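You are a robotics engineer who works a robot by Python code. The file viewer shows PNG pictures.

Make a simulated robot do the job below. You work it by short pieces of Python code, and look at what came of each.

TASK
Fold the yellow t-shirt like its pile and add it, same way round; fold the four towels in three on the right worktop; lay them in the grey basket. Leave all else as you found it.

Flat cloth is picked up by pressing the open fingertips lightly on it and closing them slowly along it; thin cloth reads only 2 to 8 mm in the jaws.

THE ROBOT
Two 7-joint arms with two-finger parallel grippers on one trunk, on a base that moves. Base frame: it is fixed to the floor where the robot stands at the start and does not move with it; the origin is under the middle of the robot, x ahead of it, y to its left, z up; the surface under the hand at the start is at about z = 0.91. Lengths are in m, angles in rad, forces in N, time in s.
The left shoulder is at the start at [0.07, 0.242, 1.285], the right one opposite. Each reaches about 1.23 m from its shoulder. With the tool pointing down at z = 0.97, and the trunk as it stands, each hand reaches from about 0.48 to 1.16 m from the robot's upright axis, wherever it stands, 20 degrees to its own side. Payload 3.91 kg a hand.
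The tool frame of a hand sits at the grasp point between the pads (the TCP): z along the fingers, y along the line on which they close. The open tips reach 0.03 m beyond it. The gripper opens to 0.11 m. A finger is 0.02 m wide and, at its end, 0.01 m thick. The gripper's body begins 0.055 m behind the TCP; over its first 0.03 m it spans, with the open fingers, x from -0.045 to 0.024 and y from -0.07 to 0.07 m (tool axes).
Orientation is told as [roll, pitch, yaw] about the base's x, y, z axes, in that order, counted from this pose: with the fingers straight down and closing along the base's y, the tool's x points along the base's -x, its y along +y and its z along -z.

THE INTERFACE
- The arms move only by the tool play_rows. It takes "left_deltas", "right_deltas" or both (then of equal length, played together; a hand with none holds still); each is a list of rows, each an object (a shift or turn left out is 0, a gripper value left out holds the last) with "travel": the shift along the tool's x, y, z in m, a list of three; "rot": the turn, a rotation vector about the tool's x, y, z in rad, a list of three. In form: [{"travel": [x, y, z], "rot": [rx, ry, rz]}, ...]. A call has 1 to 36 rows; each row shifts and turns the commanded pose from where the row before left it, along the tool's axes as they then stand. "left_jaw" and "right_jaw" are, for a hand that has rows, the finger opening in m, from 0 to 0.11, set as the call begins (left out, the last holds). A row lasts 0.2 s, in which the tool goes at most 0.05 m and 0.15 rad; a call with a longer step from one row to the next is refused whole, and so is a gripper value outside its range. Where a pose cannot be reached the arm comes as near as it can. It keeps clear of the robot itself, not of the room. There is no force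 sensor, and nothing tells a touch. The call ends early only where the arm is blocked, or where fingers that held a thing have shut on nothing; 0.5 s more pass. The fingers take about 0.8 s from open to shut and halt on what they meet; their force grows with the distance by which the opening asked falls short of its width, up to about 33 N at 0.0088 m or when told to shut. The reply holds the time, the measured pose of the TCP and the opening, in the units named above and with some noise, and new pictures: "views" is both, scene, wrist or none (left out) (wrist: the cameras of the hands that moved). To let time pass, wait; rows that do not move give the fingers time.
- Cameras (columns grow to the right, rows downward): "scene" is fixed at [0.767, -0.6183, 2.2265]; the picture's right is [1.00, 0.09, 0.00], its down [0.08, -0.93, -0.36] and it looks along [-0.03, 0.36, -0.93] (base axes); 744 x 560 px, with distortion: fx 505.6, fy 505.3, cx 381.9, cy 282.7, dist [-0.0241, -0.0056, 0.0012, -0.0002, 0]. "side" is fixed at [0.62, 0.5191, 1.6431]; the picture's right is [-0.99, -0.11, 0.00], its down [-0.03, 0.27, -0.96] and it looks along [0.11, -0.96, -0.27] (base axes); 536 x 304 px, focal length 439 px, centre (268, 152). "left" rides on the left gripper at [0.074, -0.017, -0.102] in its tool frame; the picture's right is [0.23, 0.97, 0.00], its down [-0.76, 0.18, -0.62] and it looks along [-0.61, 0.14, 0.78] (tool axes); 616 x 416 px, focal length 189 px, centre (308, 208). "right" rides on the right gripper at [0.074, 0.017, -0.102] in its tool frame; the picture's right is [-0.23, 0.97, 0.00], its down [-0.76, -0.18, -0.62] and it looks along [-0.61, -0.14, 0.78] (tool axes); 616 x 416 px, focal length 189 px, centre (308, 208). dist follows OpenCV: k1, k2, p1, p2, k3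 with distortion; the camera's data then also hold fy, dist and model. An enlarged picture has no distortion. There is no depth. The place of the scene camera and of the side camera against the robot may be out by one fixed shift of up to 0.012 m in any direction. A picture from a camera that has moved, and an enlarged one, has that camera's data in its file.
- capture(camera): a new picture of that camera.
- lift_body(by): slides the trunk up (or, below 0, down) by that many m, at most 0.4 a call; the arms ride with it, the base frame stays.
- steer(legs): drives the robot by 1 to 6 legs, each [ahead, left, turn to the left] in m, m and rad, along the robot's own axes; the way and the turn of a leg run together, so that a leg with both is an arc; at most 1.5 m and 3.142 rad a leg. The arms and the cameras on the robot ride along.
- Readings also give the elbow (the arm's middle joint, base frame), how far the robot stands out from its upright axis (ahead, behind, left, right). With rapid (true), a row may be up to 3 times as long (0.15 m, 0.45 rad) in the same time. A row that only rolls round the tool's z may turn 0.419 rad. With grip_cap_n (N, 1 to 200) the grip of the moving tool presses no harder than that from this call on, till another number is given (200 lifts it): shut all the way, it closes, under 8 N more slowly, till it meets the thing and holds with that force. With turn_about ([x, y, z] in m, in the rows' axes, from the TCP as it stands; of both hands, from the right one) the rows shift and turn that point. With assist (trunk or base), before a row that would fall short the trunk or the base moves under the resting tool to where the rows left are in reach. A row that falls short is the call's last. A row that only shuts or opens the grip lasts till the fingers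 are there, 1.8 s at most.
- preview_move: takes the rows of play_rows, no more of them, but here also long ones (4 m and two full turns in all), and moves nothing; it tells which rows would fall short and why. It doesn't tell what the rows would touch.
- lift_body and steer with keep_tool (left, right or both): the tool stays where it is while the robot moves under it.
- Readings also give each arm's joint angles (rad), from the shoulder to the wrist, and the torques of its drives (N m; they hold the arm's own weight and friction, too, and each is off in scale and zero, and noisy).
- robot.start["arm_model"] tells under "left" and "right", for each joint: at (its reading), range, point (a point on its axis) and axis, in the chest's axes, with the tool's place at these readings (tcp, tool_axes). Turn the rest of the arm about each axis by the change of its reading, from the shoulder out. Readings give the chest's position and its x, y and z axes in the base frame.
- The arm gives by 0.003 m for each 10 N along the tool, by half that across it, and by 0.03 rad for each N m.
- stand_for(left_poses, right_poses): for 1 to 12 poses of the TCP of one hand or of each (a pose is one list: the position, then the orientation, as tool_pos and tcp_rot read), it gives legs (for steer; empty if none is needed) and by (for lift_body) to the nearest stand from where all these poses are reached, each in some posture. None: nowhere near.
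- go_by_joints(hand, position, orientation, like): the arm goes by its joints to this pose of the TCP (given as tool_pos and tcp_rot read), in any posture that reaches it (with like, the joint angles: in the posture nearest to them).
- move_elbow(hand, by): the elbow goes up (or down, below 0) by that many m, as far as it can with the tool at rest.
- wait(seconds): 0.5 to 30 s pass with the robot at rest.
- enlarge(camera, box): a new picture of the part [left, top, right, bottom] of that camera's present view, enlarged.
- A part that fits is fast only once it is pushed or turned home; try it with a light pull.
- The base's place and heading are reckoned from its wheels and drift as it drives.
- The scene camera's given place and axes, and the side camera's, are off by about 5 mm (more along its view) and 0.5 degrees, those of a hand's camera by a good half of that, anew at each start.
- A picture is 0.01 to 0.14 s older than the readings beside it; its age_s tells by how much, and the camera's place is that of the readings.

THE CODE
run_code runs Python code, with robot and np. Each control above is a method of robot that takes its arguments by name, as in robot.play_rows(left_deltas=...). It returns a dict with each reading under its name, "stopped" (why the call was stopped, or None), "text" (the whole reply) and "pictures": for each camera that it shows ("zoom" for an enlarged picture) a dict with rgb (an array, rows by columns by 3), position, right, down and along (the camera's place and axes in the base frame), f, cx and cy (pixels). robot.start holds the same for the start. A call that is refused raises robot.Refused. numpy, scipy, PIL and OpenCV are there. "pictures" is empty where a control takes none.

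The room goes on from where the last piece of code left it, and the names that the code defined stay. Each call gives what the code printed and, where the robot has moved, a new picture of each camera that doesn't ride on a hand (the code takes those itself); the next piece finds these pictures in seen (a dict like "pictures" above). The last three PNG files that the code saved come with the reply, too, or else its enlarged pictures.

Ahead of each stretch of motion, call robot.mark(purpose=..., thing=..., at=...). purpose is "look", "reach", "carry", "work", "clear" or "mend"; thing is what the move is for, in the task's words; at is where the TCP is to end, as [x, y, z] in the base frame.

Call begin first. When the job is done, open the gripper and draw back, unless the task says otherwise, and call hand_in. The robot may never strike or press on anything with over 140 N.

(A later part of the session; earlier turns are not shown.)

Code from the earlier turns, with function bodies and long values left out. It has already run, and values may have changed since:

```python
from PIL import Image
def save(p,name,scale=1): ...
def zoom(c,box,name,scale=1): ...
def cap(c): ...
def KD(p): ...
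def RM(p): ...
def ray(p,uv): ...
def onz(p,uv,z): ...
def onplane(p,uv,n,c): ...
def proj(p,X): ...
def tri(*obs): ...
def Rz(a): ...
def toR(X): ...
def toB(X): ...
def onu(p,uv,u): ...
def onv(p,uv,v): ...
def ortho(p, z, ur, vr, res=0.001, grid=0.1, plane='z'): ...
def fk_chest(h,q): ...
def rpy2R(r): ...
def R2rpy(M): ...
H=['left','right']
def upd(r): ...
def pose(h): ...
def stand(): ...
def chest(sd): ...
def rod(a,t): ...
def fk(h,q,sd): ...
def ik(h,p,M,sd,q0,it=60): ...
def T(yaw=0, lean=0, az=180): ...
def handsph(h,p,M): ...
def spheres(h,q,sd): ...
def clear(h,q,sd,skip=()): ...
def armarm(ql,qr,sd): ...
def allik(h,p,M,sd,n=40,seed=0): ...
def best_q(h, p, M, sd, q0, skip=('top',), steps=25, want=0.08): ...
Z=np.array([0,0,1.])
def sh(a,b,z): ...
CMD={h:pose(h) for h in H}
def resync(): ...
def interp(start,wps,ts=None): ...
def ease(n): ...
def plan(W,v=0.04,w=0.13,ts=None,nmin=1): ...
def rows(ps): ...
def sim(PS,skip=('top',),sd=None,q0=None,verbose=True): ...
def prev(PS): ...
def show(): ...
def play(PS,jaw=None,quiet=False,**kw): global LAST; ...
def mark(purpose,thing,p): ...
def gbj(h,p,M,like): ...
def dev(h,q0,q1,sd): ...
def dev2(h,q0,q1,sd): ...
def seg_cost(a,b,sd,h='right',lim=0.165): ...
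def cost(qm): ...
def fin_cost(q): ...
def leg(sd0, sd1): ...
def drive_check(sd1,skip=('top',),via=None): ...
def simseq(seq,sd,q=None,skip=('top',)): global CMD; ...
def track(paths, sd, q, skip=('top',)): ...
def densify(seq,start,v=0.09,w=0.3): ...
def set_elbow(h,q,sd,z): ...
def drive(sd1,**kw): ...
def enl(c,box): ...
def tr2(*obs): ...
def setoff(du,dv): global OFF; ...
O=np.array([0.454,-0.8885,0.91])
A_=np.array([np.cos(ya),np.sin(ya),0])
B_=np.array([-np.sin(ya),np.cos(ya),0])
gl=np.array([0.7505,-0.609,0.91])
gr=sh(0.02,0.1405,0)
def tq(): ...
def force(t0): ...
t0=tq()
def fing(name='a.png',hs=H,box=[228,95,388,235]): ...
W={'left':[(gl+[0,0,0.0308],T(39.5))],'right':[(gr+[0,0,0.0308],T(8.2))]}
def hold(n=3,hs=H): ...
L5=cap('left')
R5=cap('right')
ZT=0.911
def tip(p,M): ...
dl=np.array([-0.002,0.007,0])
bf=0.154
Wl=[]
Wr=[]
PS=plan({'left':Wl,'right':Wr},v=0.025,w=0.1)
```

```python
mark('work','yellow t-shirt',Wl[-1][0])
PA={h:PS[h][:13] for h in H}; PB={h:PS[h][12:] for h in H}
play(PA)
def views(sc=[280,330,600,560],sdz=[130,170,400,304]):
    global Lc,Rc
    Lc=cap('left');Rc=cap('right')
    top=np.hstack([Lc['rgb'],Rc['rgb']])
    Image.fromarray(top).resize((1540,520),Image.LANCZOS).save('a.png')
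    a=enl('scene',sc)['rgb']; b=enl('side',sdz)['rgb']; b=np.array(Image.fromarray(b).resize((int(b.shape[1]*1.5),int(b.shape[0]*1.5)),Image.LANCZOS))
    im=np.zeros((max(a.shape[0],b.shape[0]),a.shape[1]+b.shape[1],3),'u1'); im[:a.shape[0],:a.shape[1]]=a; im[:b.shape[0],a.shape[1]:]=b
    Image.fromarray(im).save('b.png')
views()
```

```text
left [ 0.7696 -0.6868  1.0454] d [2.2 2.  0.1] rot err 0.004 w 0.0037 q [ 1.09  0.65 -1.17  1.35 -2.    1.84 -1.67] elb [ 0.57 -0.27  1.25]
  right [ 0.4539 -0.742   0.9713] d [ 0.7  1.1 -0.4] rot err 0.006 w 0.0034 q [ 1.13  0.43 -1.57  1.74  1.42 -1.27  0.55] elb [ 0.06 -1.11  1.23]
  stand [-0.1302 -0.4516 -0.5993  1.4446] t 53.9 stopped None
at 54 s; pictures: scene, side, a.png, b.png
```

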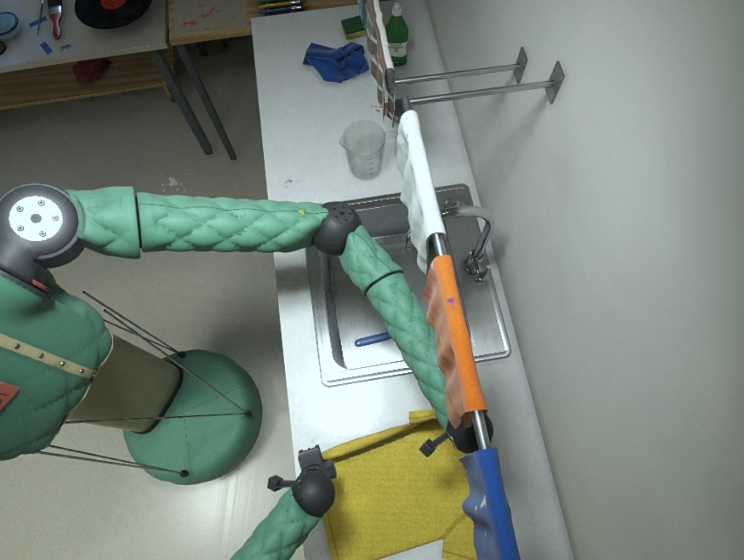

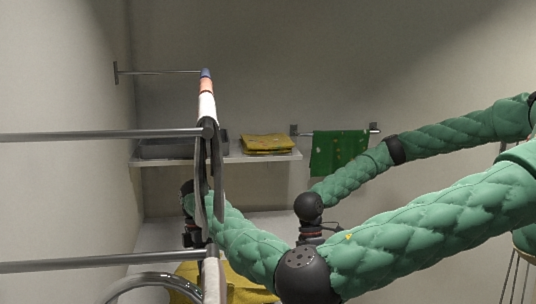

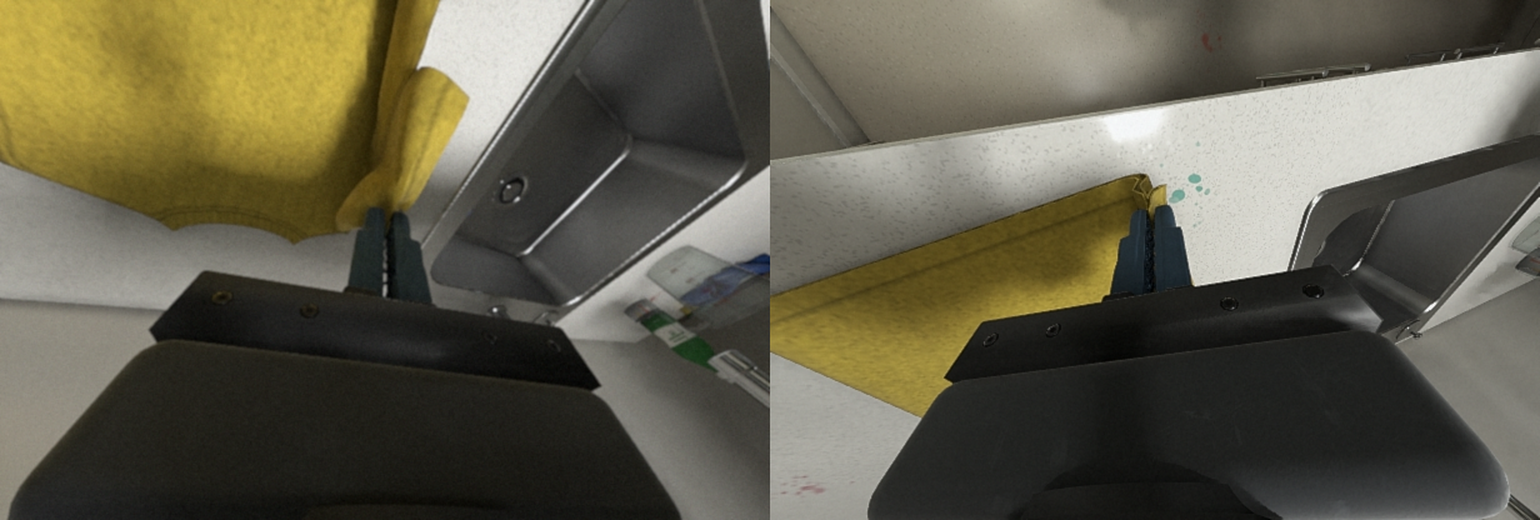

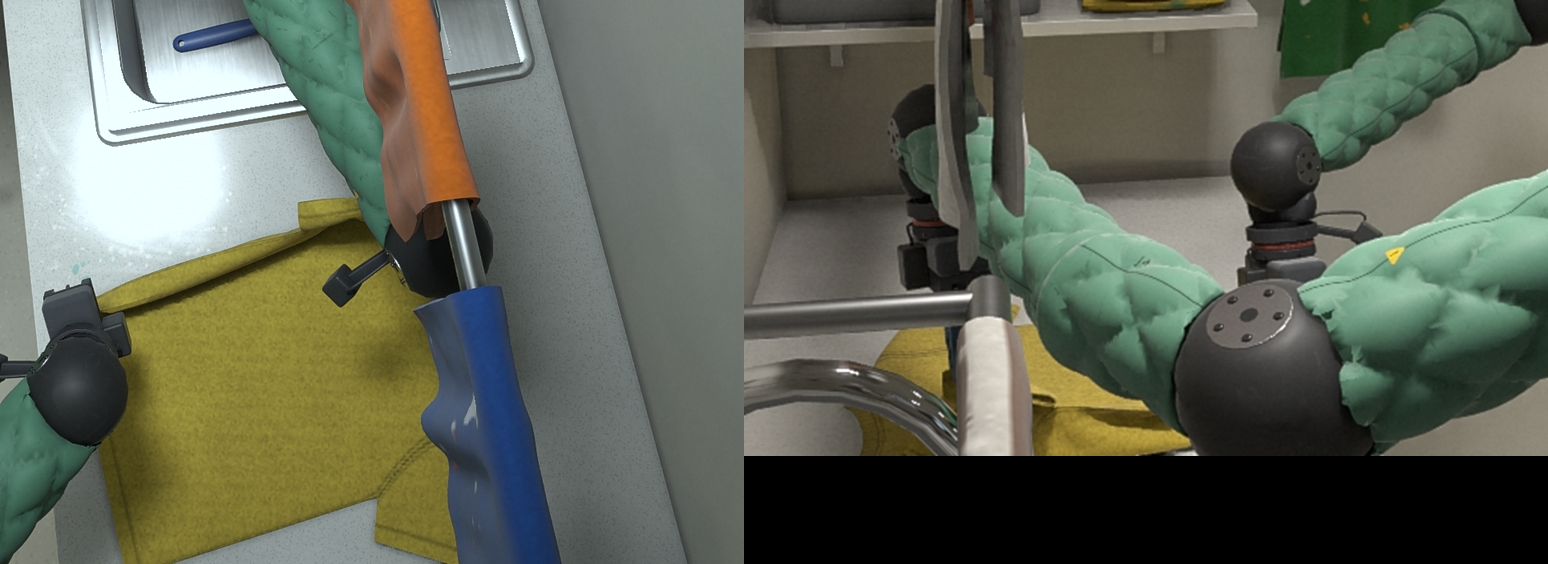

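```python
for h in H: 
    n=len(PB[h]); sgn=0.010 if h=='left' else -0.003
    PB[h]=[(p+A_*sgn*min(1,i/3),M) for i,(p,M) in enumerate(PB[h])]
play({h:PB[h][:6] for h in H}); print(force(t0)); views()
save(enl('left',[180,0,440,200]),'c.png',2)
```

```text
left [ 0.7861 -0.7508  1.0273] d [ 2.2  1.3 -1.1] rot err 0.006 w 0.0037 q [ 1.18  0.48 -1.32  1.13 -2.09  1.88 -1.98] elb [ 0.57 -0.37  1.27]
  right [ 0.4546 -0.7663  0.9641] d [ 1.1 -0.2 -0.4] rot err 0.002 w 0.0034 q [ 1.06  0.47 -1.48  1.67  1.62 -1.24  0.34] elb [ 0.03 -1.11  1.2 ]
  stand [-0.1302 -0.4516 -0.5993  1.4446] t 56.5 stopped None
{'left': array([-15.5,  25.3,  -3.4]), 'right': array([ 4. ,  2.9, -3.2])}
at 57 s; pictures: scene, side, a.png, b.png, c.png
```

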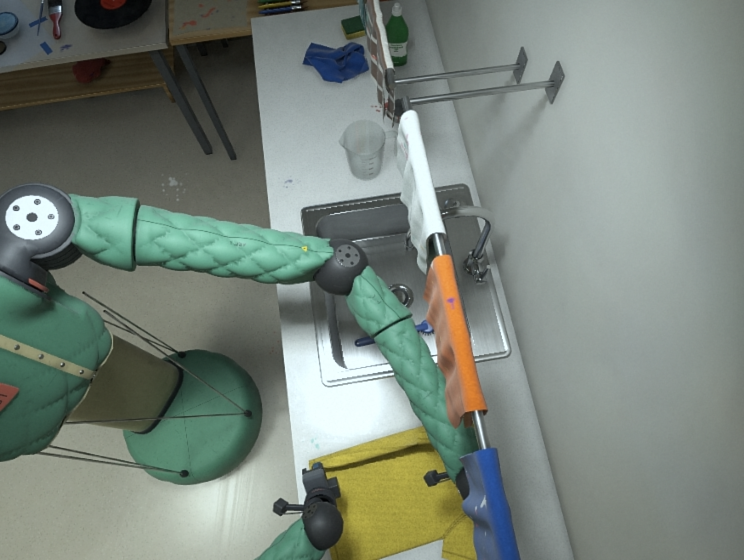

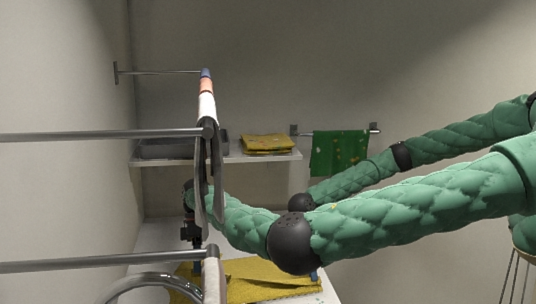

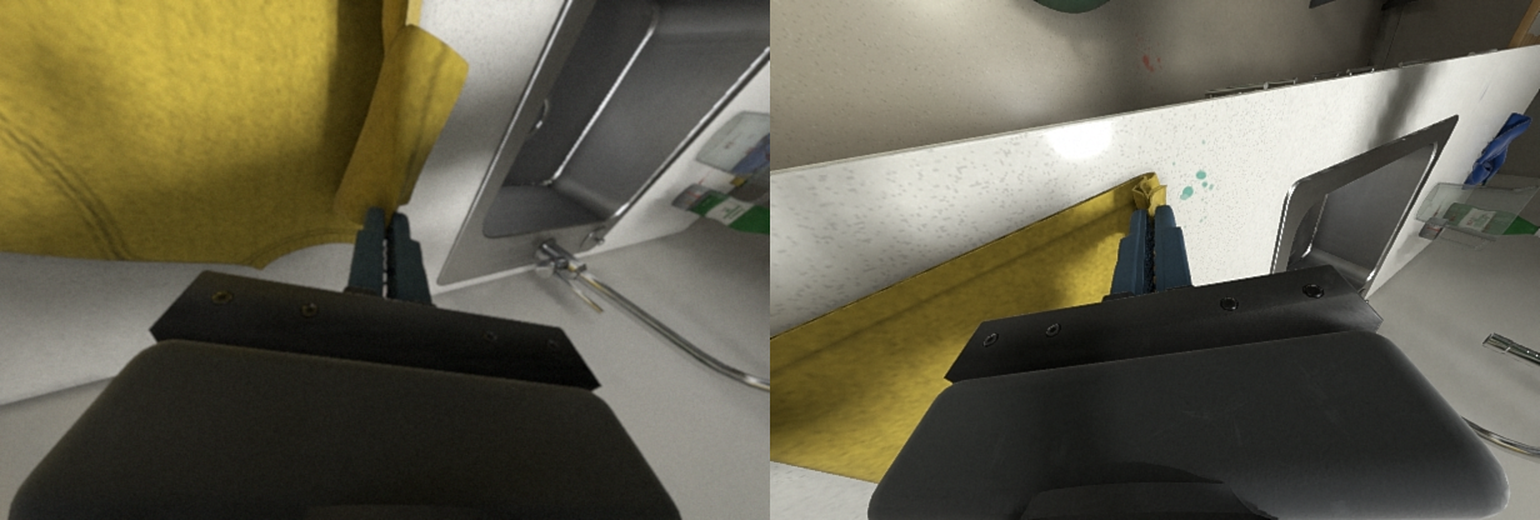

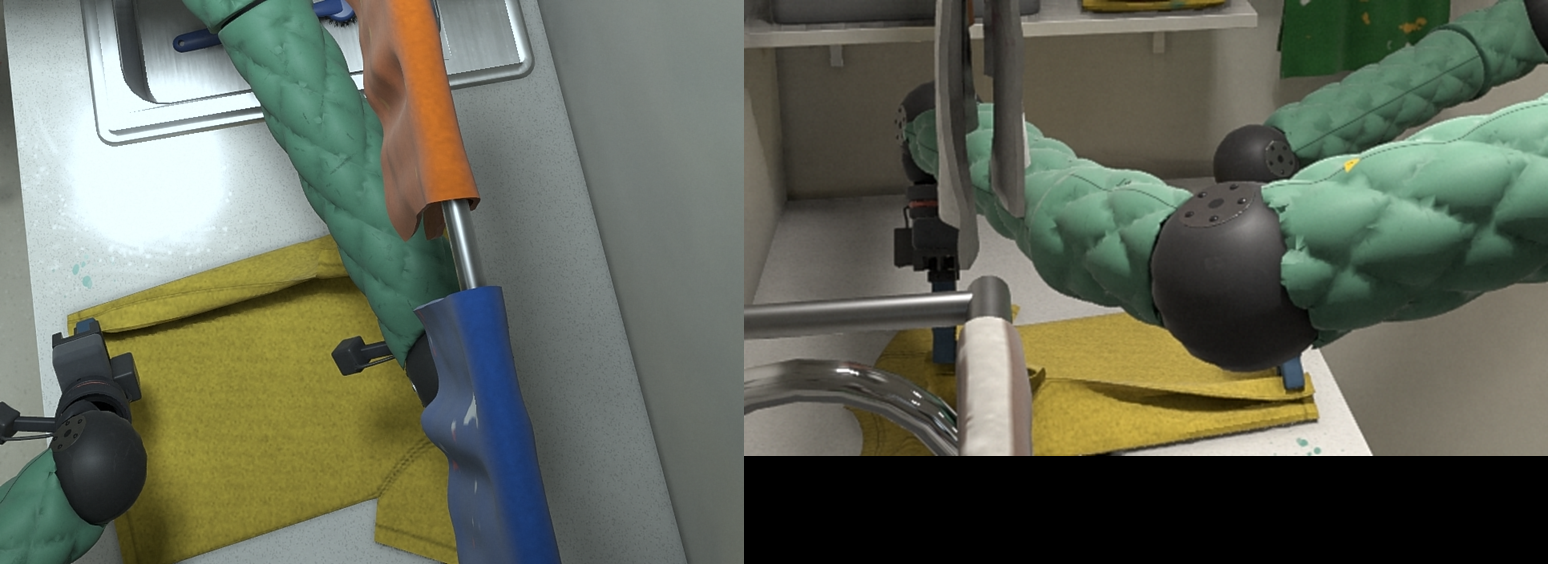

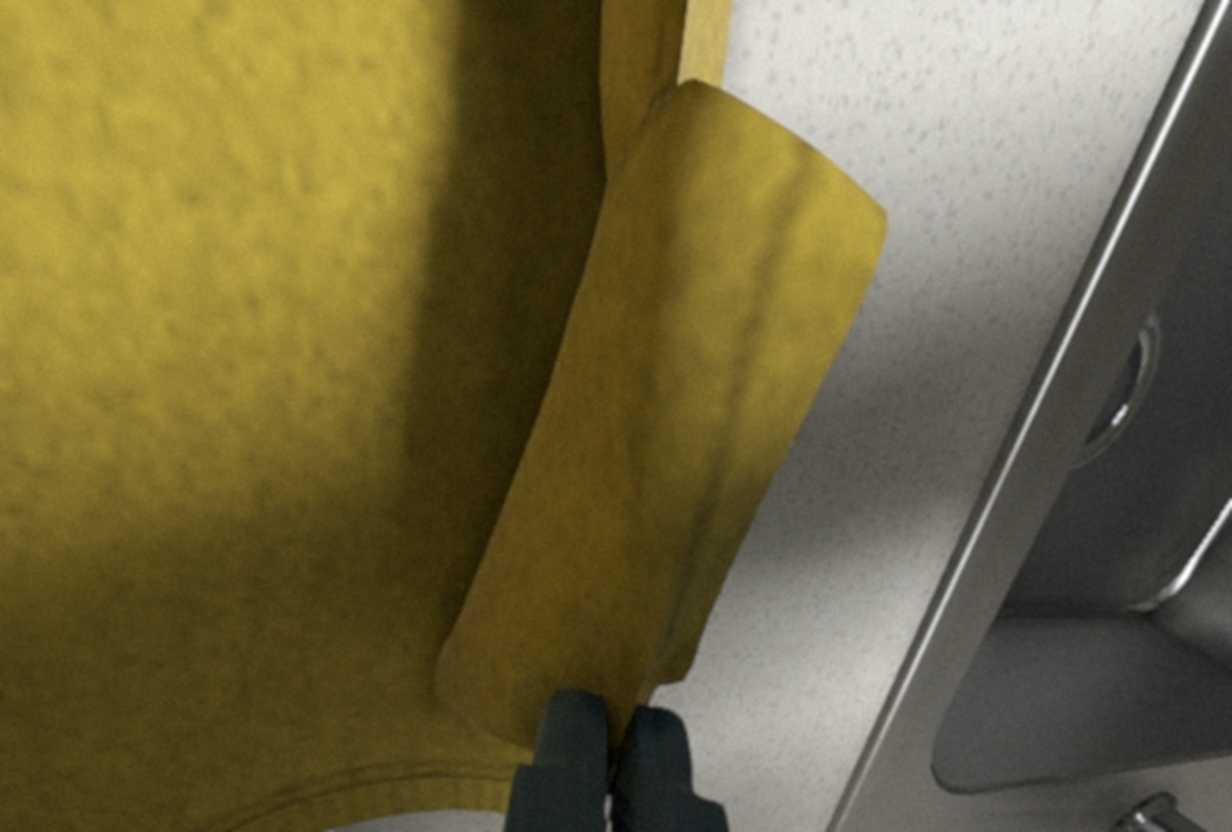

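```python
def ab(X): d=np.array(X)-O; return np.array([d@A_,d@B_,d[2]])
zs=enl('scene',[280,330,600,560])
SOFF=np.array([0.0104,-0.009,0])  # scene camera -> right hand frame
print('armpitR',ab(toR(onz(zs,(377,496),0.912))+SOFF),'edge',ab(toR(onz(zs,(165,560),0.912))+SOFF),'fold',ab(toR(onz(zs,(68,315),0.915))+SOFF),ab(toR(onz(zs,(328,236),0.915))+SOFF))
print('neckR',ab(toR(onz(Lc,(262/1.25,269/1.25),0.912))-dl))
print('hem by right cam',ab(toR(onz(Rc,(0,336/1.25),0.912))),ab(toR(onz(Rc,((1150-770)/1.25,173/1.25),0.914))))
for h in H: print(ab(PB[h][-1][0]+0.03*PB[h][-1][1][:,2]))
```

```text
armpitR [ 0.2509 -0.1078  0.001 ] edge [ 0.0301 -0.0976  0.001 ] fold [-0.0032  0.1544  0.004 ] [0.2872 0.1472 0.004 ]
neckR [0.4421 0.0062 0.001 ]
hem by right cam [-0.0062 -0.0442  0.001 ] [-0.0035  0.1528  0.003 ]
[0.349  0.0422 0.017 ]
[0.017  0.1209 0.017 ]
at 57 s; pictures: 126_zoom.png
```

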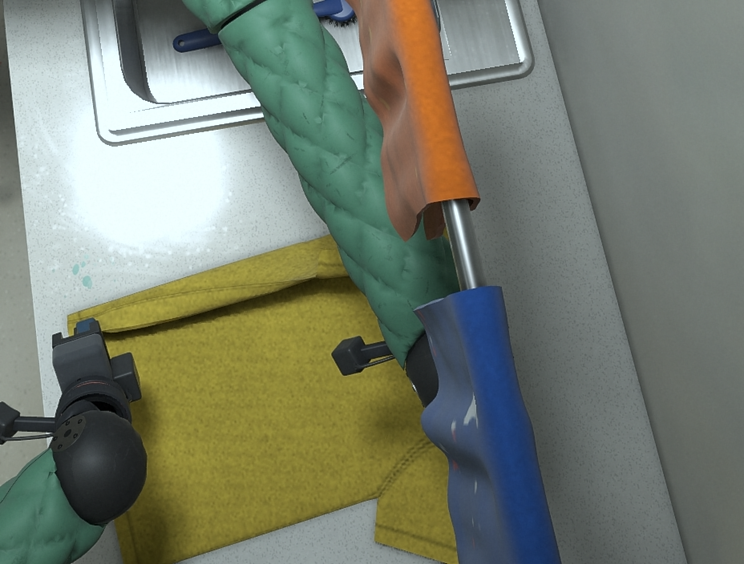

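```python
PC={h:PB[h][5:] for h in H}; n=len(PC['left'])-1
PC['left']=[(p-B_*0.012*i/n,M) for i,(p,M) in enumerate(PC['left'])]
play(PC,quiet=True); fing('c.png')
W={}
for h in H:
    p,M=CMD[h]; W[h]=[(p+0.006*M[:,1],M),(p+0.010*M[:,1],M),(p+0.010*M[:,1]-0.012*B_,M),(p+0.012*M[:,1]-0.035*B_+0.01*Z,M),(p-0.06*B_+0.04*Z,M),(p-0.08*B_+0.07*Z,M)]
mark('clear','yellow t-shirt',W['left'][-1][0])
play({h:[CMD[h]]+W[h] for h in H},jaw=0.024); views()
```

```text
left [ 0.7995 -0.9053  1.022 ] d [ 0.2 -0.2  0.4] rot err 0.005 w 0.0238 q [ 1.3   0.06 -1.55  0.56 -2.22  1.78 -2.43] elb [ 0.49 -0.59  1.3 ]
  right [ 0.4679 -0.8681  1.017 ] d [-0.3 -0.5 -1.1] rot err 0.004 w 0.0236 q [ 1.03  0.54 -1.32  1.52  1.95 -1.37  0.07] elb [-0.   -1.13  1.21]
  stand [-0.1302 -0.4516 -0.5993  1.4449] t 61.5 stopped None
at 62 s; pictures: scene, side, c.png, a.png, b.png
```

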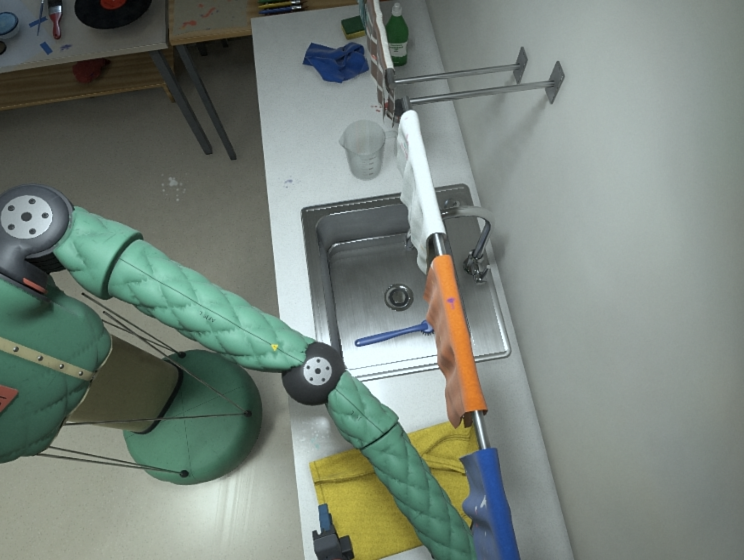

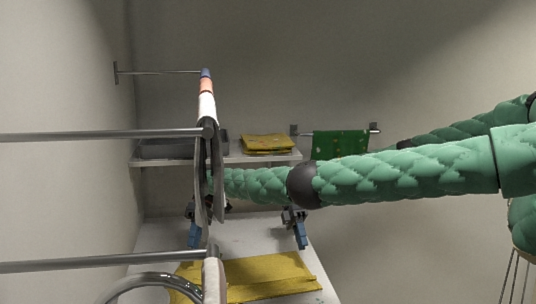

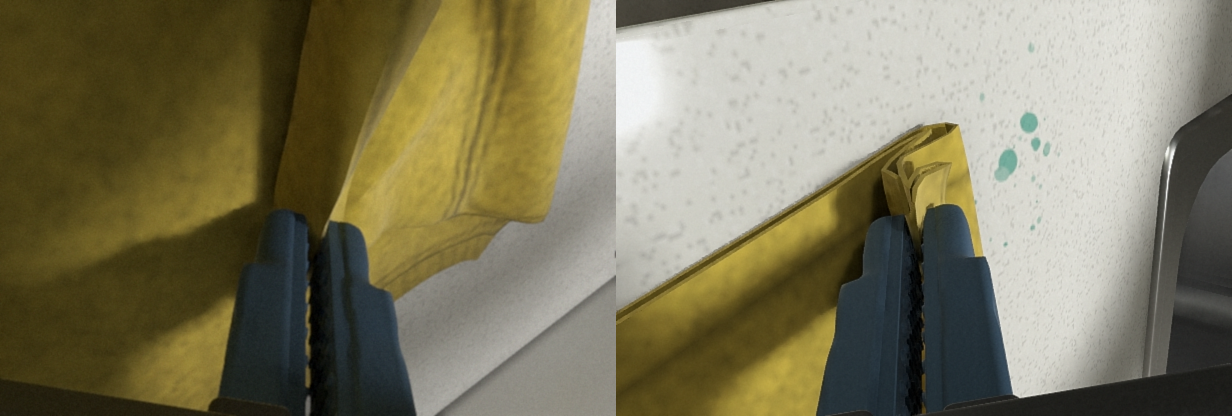

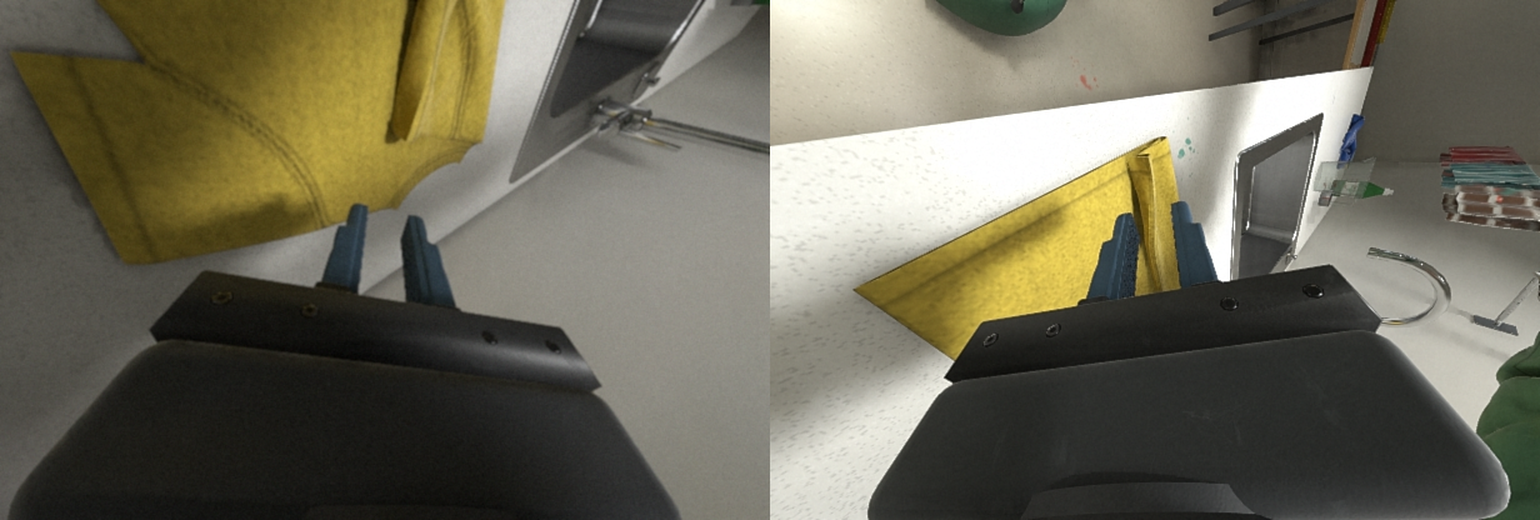

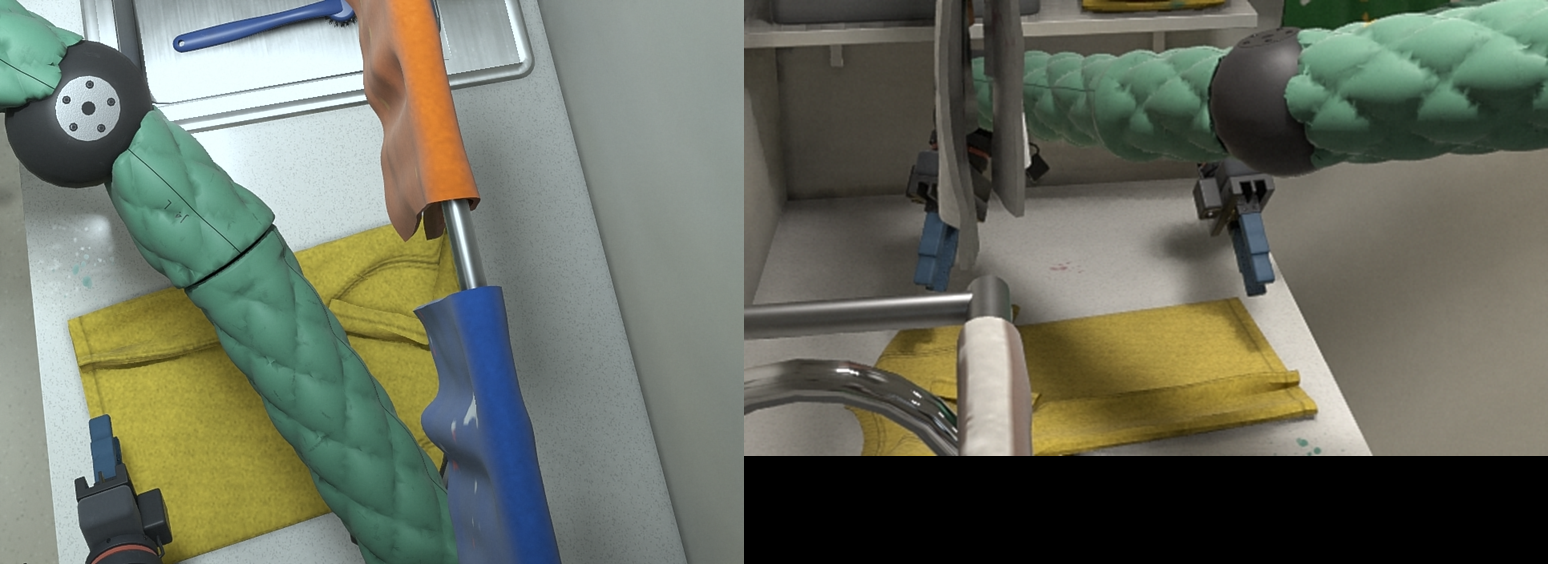

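```python
zl=enl('left',[270,0,420,130]); save(zl,'a.png',2)
zr=enl('right',[255,95,365,245]); save(zr,'b.png',2)
zs=enl('scene',[290,400,490,550]); save(zs,'c.png',1.5)
```

```text
at 62 s; pictures: a.png, b.png, c.png
```

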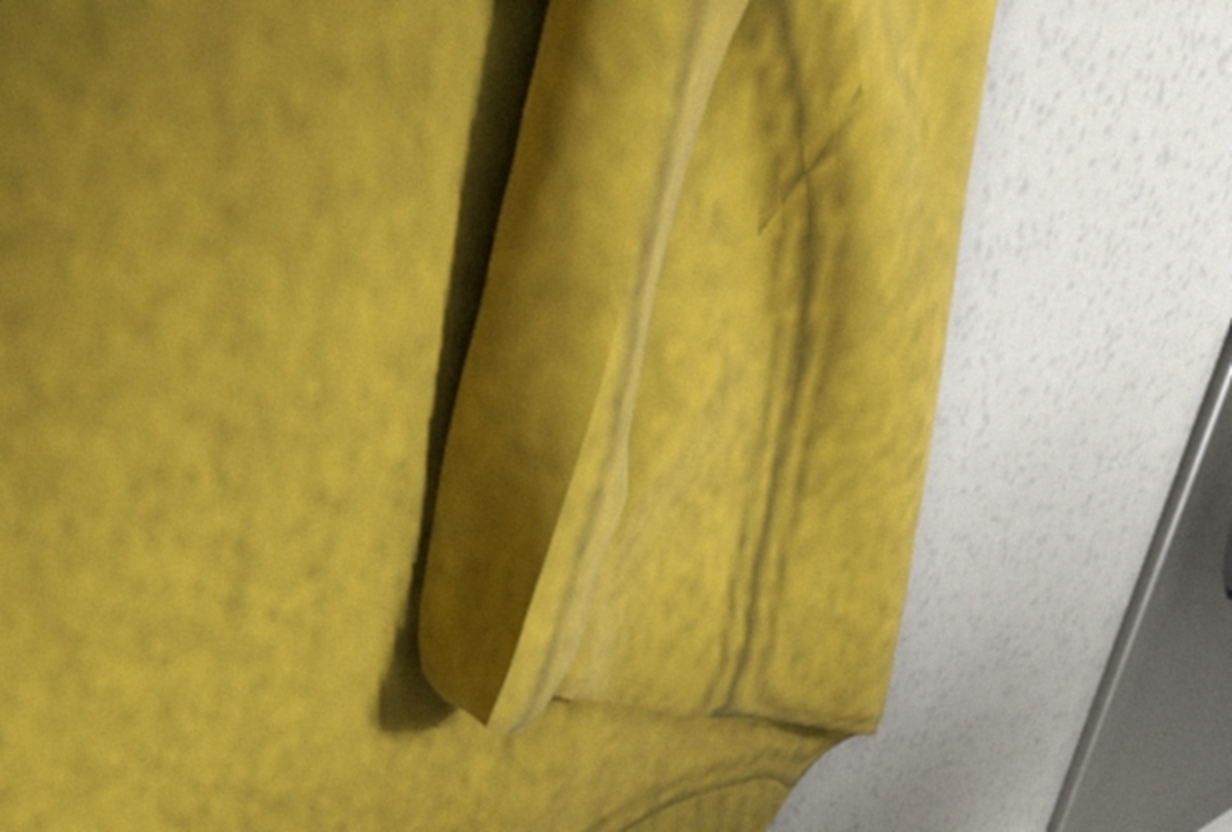

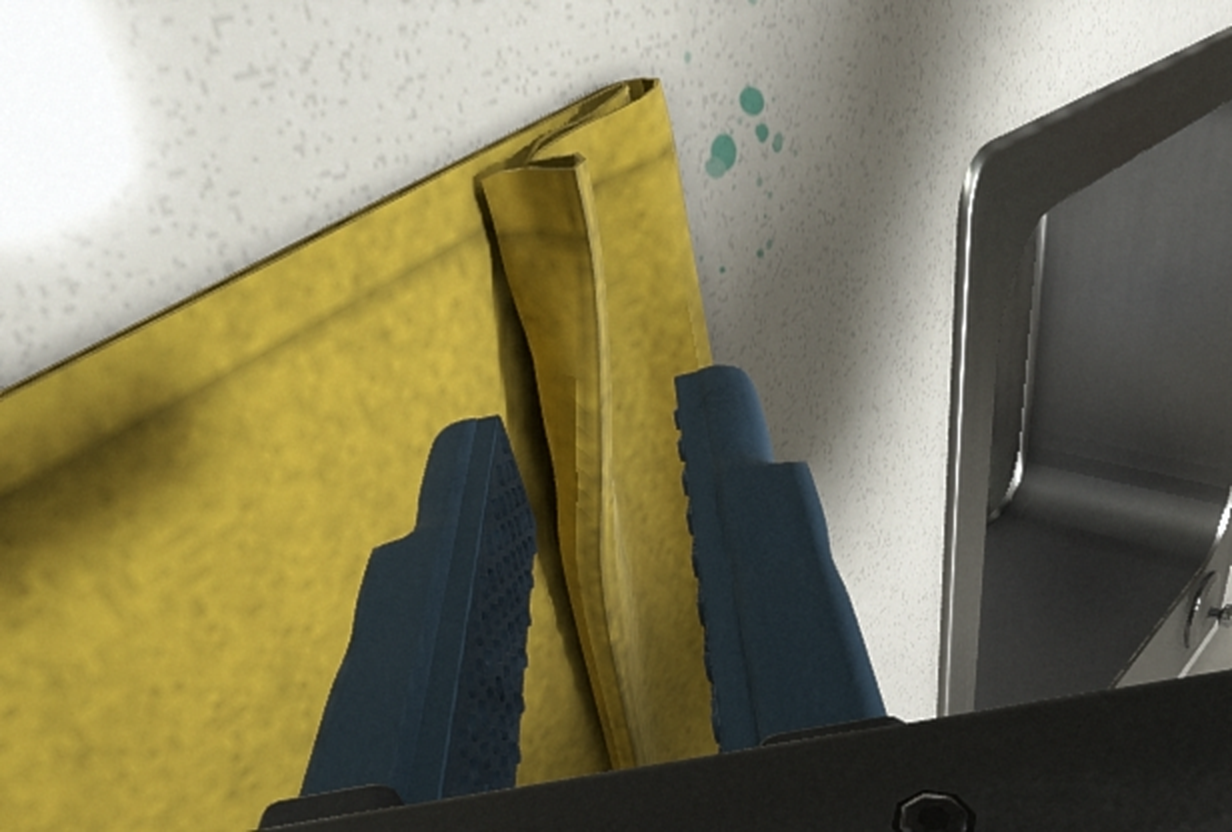

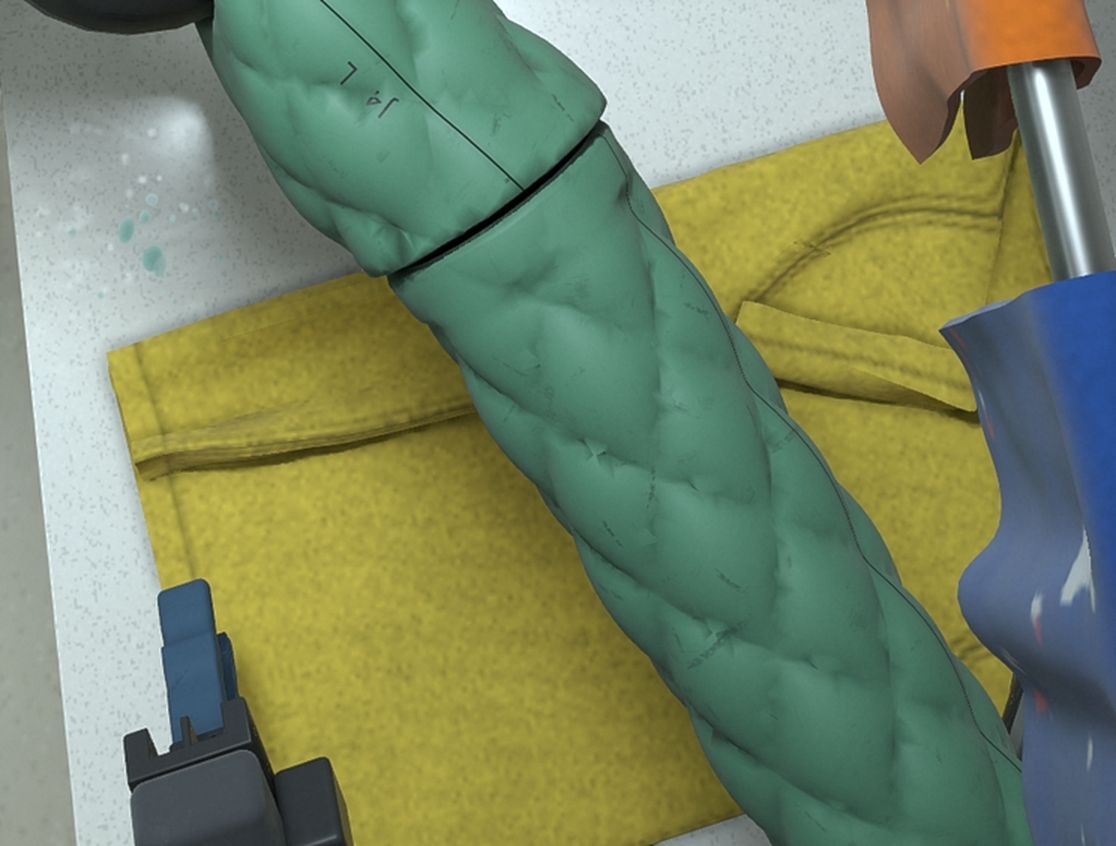

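```python
def sc(uv,z,P_=None,k=1.5): return ab(toR(onz(zs if P_ is None else P_,(uv[0]/k,uv[1]/k),z))+SOFF)
print('cuff low',sc((744,301),0.935),'edge',sc((950,352),0.935),'curl',sc((775,382),0.92),sc((975,412),0.92))
print('fold',sc((108,353),0.915),sc((885,122),0.915),'tab',sc((138,460),0.93),sc((150,478),0.918),sc((320,445),0.92),sc((470,412),0.915))
for n,uv,z in[('curl base up',(422,670),0.917),('curl base',(520,110),0.917),('fold top',(875,735),0.915),('fold',(995,10),0.915)]: print(n,ab(toR(onz(zl,(uv[0]/2,uv[1]/2),z))))
for n,uv in[('cuffR low',(15,53)),('cuffR up',(122,264)),('armpitR',(143,60)),('neckR',(410,196)),('neckL',(462,162))]: X=toR(onz(Lc,(uv[0]/1.25,uv[1]/1.25),0.912)); print(n,X,ab(X))
X=toR(onz(Rc,((854-770)/1.25,290/1.25),0.912)); print('hemR',X,ab(X))
for n,uv,z in[('tab base',(482,178),0.917),('fold',(660,78),0.915)]: print(n,ab(toR(onz(zr,(uv[0]/2,uv[1]/2),z))))
```

```text
cuff low [0.2682 0.0843 0.024 ] edge [0.3465 0.0373 0.024 ] curl [0.2713 0.0486 0.009 ] [0.3503 0.0106 0.009 ]
fold [-0.0045  0.149   0.004 ] [0.3564 0.1377 0.004 ] tab [-0.0014  0.1021  0.019 ] [0.0003 0.0939 0.007 ] [0.0743 0.0843 0.009 ] [0.1404 0.0774 0.004 ]
curl base up [0.3505 0.0227 0.006 ]
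curl base [0.2891 0.0539 0.006 ]
fold top [0.4343 0.1532 0.004 ]
fold [0.3081 0.1574 0.004 ]
cuffR low [ 0.7121 -0.9885  0.912 ] [ 0.2412 -0.1358  0.001 ]
cuffR up [ 0.807  -1.0335  0.912 ] [ 0.3287 -0.1939  0.001 ]
armpitR [ 0.7215 -0.9524  0.912 ] [ 0.2557 -0.1014  0.001 ]
neckR [ 0.8823 -0.7935  0.912 ] [0.4375 0.033  0.001 ]
neckL [ 0.8759 -0.705   0.912 ] [0.4437 0.1215 0.001 ]
hemR [ 0.4624 -0.9871  0.912 ] [-0.0057 -0.0988  0.001 ]
tab base [-0.0011  0.0961  0.006 ]
fold [-0.0015  0.1581  0.004 ]
at 62 s; pictures: none, as the robot has not moved
```

```python
Ml=T(67);Mr=T(98.2)
W={'left':[tip(sh(0.335,0.07,0.06),T(45,8,-113)),tip(sh(0.342,0.112,0.03),Ml),tip(sh(0.338,0.104,0.008),Ml)],
   'right':[tip(sh(0.035,0.10,0.06),T(75,10,-82)),tip(sh(0.037,0.138,0.03),Mr),tip(sh(0.037,0.133,0.0085),Mr)]}
PS=plan(W,v=0.04,w=0.145); q=sim(PS)
mark('work','yellow t-shirt',tip(sh(0.276,-0.004,0.008),Ml)[0]); play(PS,jaw=0.04,quiet=True); fing('c.png')
W={'left':[tip(sh(0.305,0.049,0.0065),Ml),tip(sh(0.280,0.006,0.0065),Ml),tip(sh(0.28,-0.04,0.06),T(50))],
   'right':[tip(sh(0.037,0.10,0.007),Mr),tip(sh(0.037,0.062,0.0065),Mr),tip(sh(0.035,0.01,0.06),T(80))]}
PS=plan(W,v=0.02); q=sim(PS); play(PS); views()
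```

```text
sim left n 15 err 0.000 [ 0.94  0.58 -1.05  1.27 -2.11  1.53 -0.81] elb [ 0.55 -0.29  1.18] [('shelf', (0.032, 0)), ('basket', (0.065, 0)), ('orange', (0.072, 5))]
 sim right n 15 err 0.000 [ 1.2   0.34 -1.69  1.71  1.17 -1.38 -0.88] elb [ 0.12 -1.09  1.25] [('shelf', (0.021, 0)), ('pile', (0.064, 0)), ('grail', (0.08, 3))]
 arms 0.117
 sim left n 13 err 0.000 [ 1.06  0.35 -1.09  1.1  -2.13  1.59 -1.04] elb [ 0.54 -0.43  1.2 ] [('tap', (0.091, 0)), ('blue', (0.102, 13)), ('orange', (0.103, 13))]
 sim right n 13 err 0.000 [ 1.26  0.47 -1.62  1.67  1.26 -1.41 -0.76] elb [ 0.07 -1.14  1.28] [('green', (0.068, 13)), ('grail', (0.071, 13)), ('shelf', (0.09, 13))]
 arms 0.110
  left [ 0.7383 -0.8862  1.0011] d [1.5 2.  0.1] rot err 0.003 w 0.0398 q [ 1.06  0.36 -1.09  1.13 -2.12  1.59 -1.03] elb [ 0.53 -0.42  1.21]
  right [ 0.4873 -0.8728  1.0003] d [ 0.   0.8 -0.7] rot err 0.005 w 0.0405 q [ 1.26  0.47 -1.63  1.69  1.26 -1.41 -0.75] elb [ 0.06 -1.13  1.29]
  stand [-0.1302 -0.4515 -0.5993  1.4442] t 69.5 stopped None
at 70 s; pictures: scene, side, c.png, a.png, b.png
```

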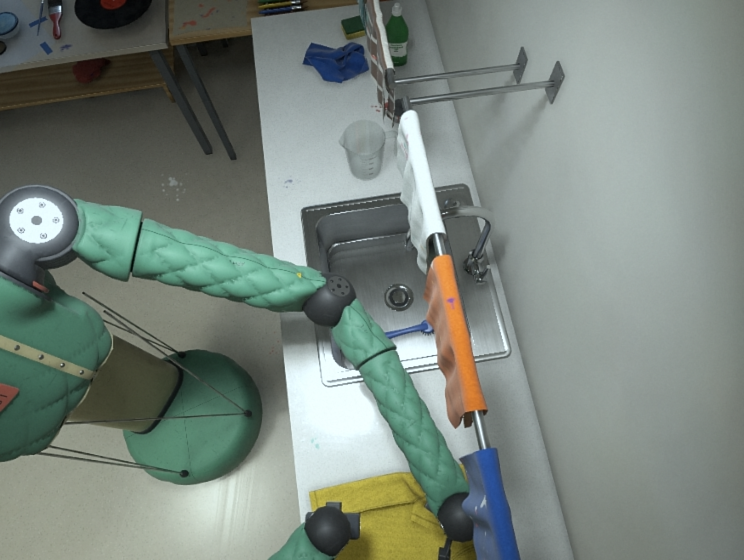

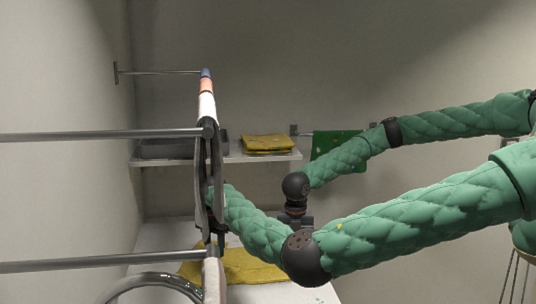

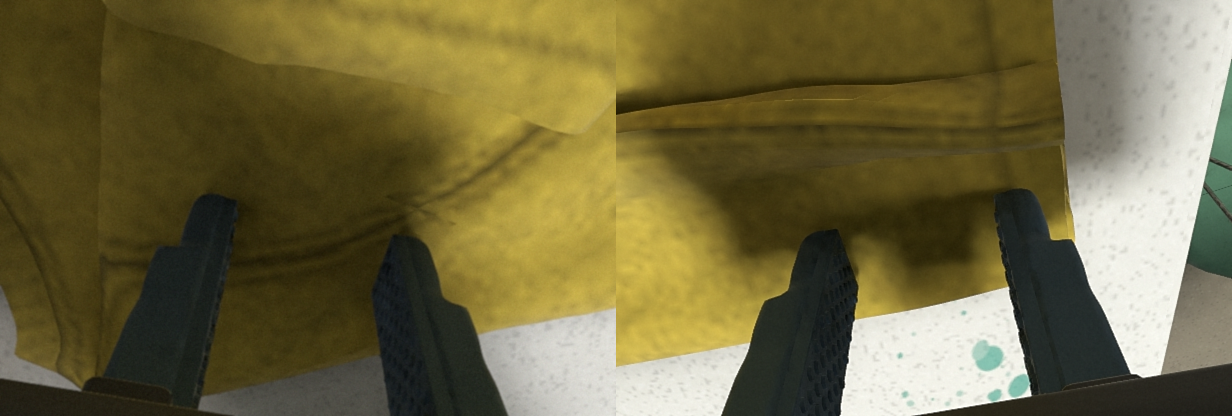

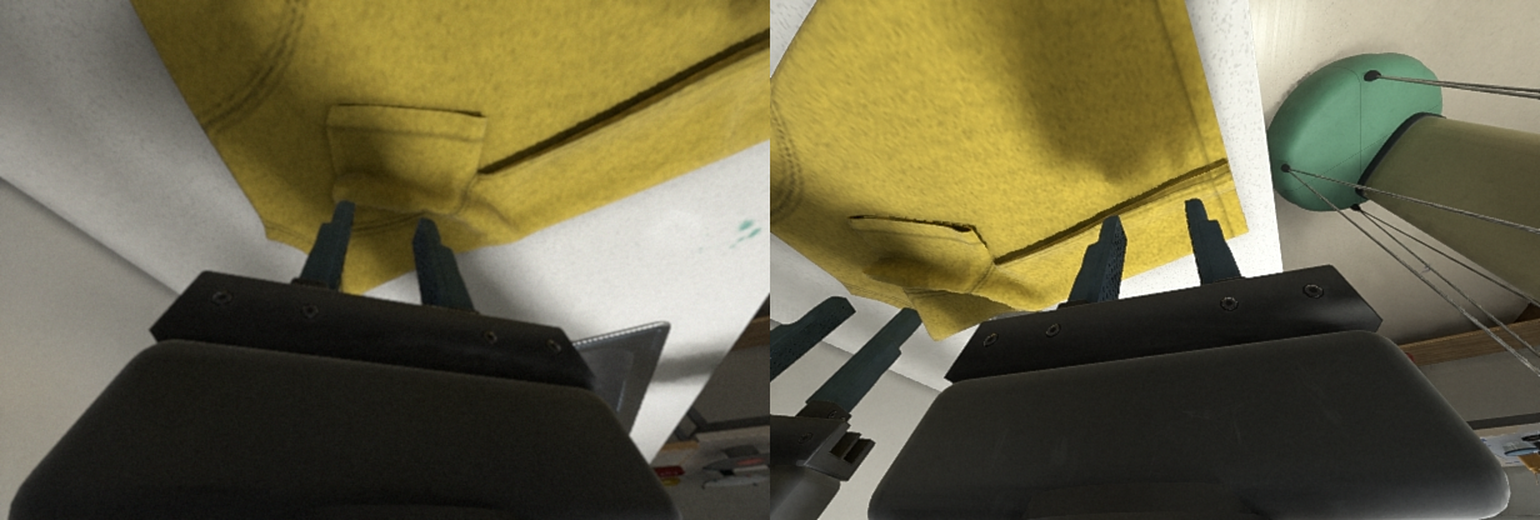

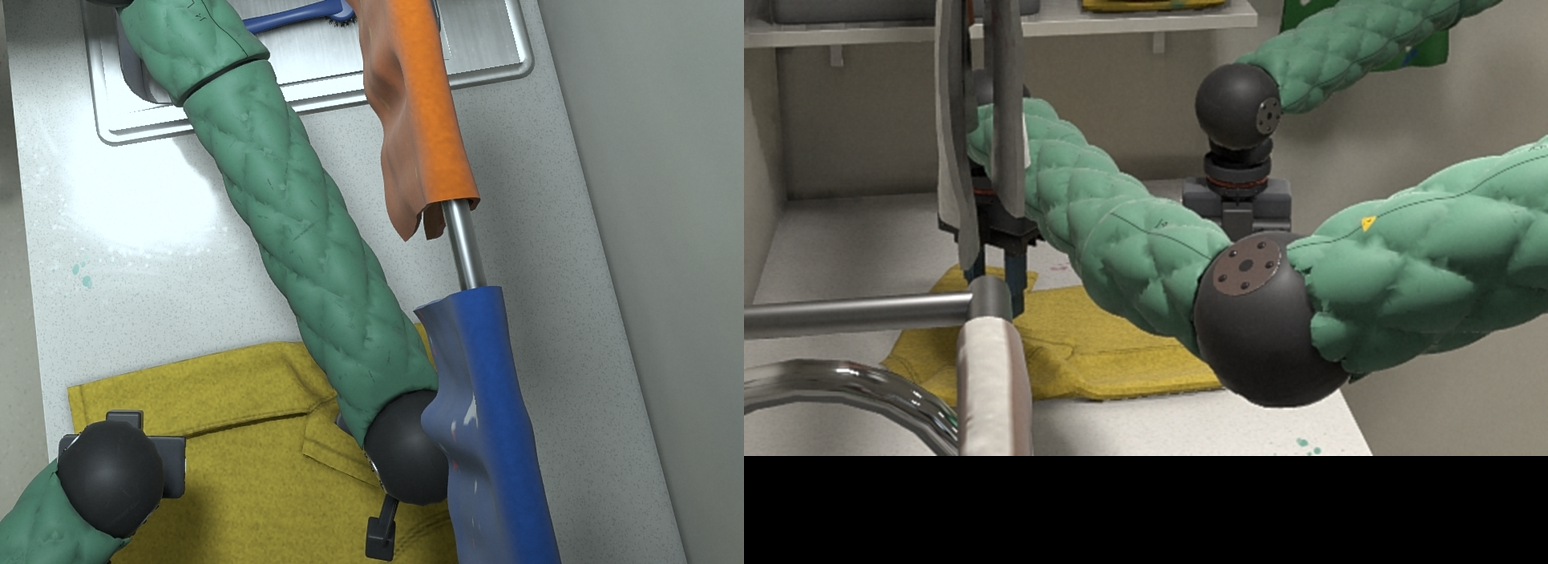

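```python
Lc=cap('left');Rc=cap('right')
zs=enl('scene',[280,400,500,560])
a=ortho(enl('right',[0,0,420,300]),0.914,(0.38,0.98),(-1.2,-0.65),res=0.001,grid=0.05)
b=ortho(enl('left',[60,0,616,260]),0.914,(0.38,0.98),(-1.2,-0.65),res=0.001,grid=0.05)
Image.fromarray(np.hstack([a,b])).save('a.png')
save(enl('left',[170,40,450,230]),'b.png',2)
save(enl('right',[0,120,250,290]),'c.png',2)
show()
```

```text
left [ 0.7383 -0.8862  1.0011] d [1.5 2.  0.1] rot err 0.003 w 0.0398 q [ 1.06  0.36 -1.09  1.13 -2.12  1.59 -1.03] elb [ 0.53 -0.42  1.21]
  right [ 0.4873 -0.8728  1.0003] d [ 0.   0.8 -0.7] rot err 0.005 w 0.0405 q [ 1.26  0.47 -1.63  1.69  1.26 -1.41 -0.75] elb [ 0.06 -1.13  1.29]
  stand [-0.1302 -0.4515 -0.5993  1.4442] t 69.5 stopped None
at 70 s; pictures: a.png, b.png, c.png
```

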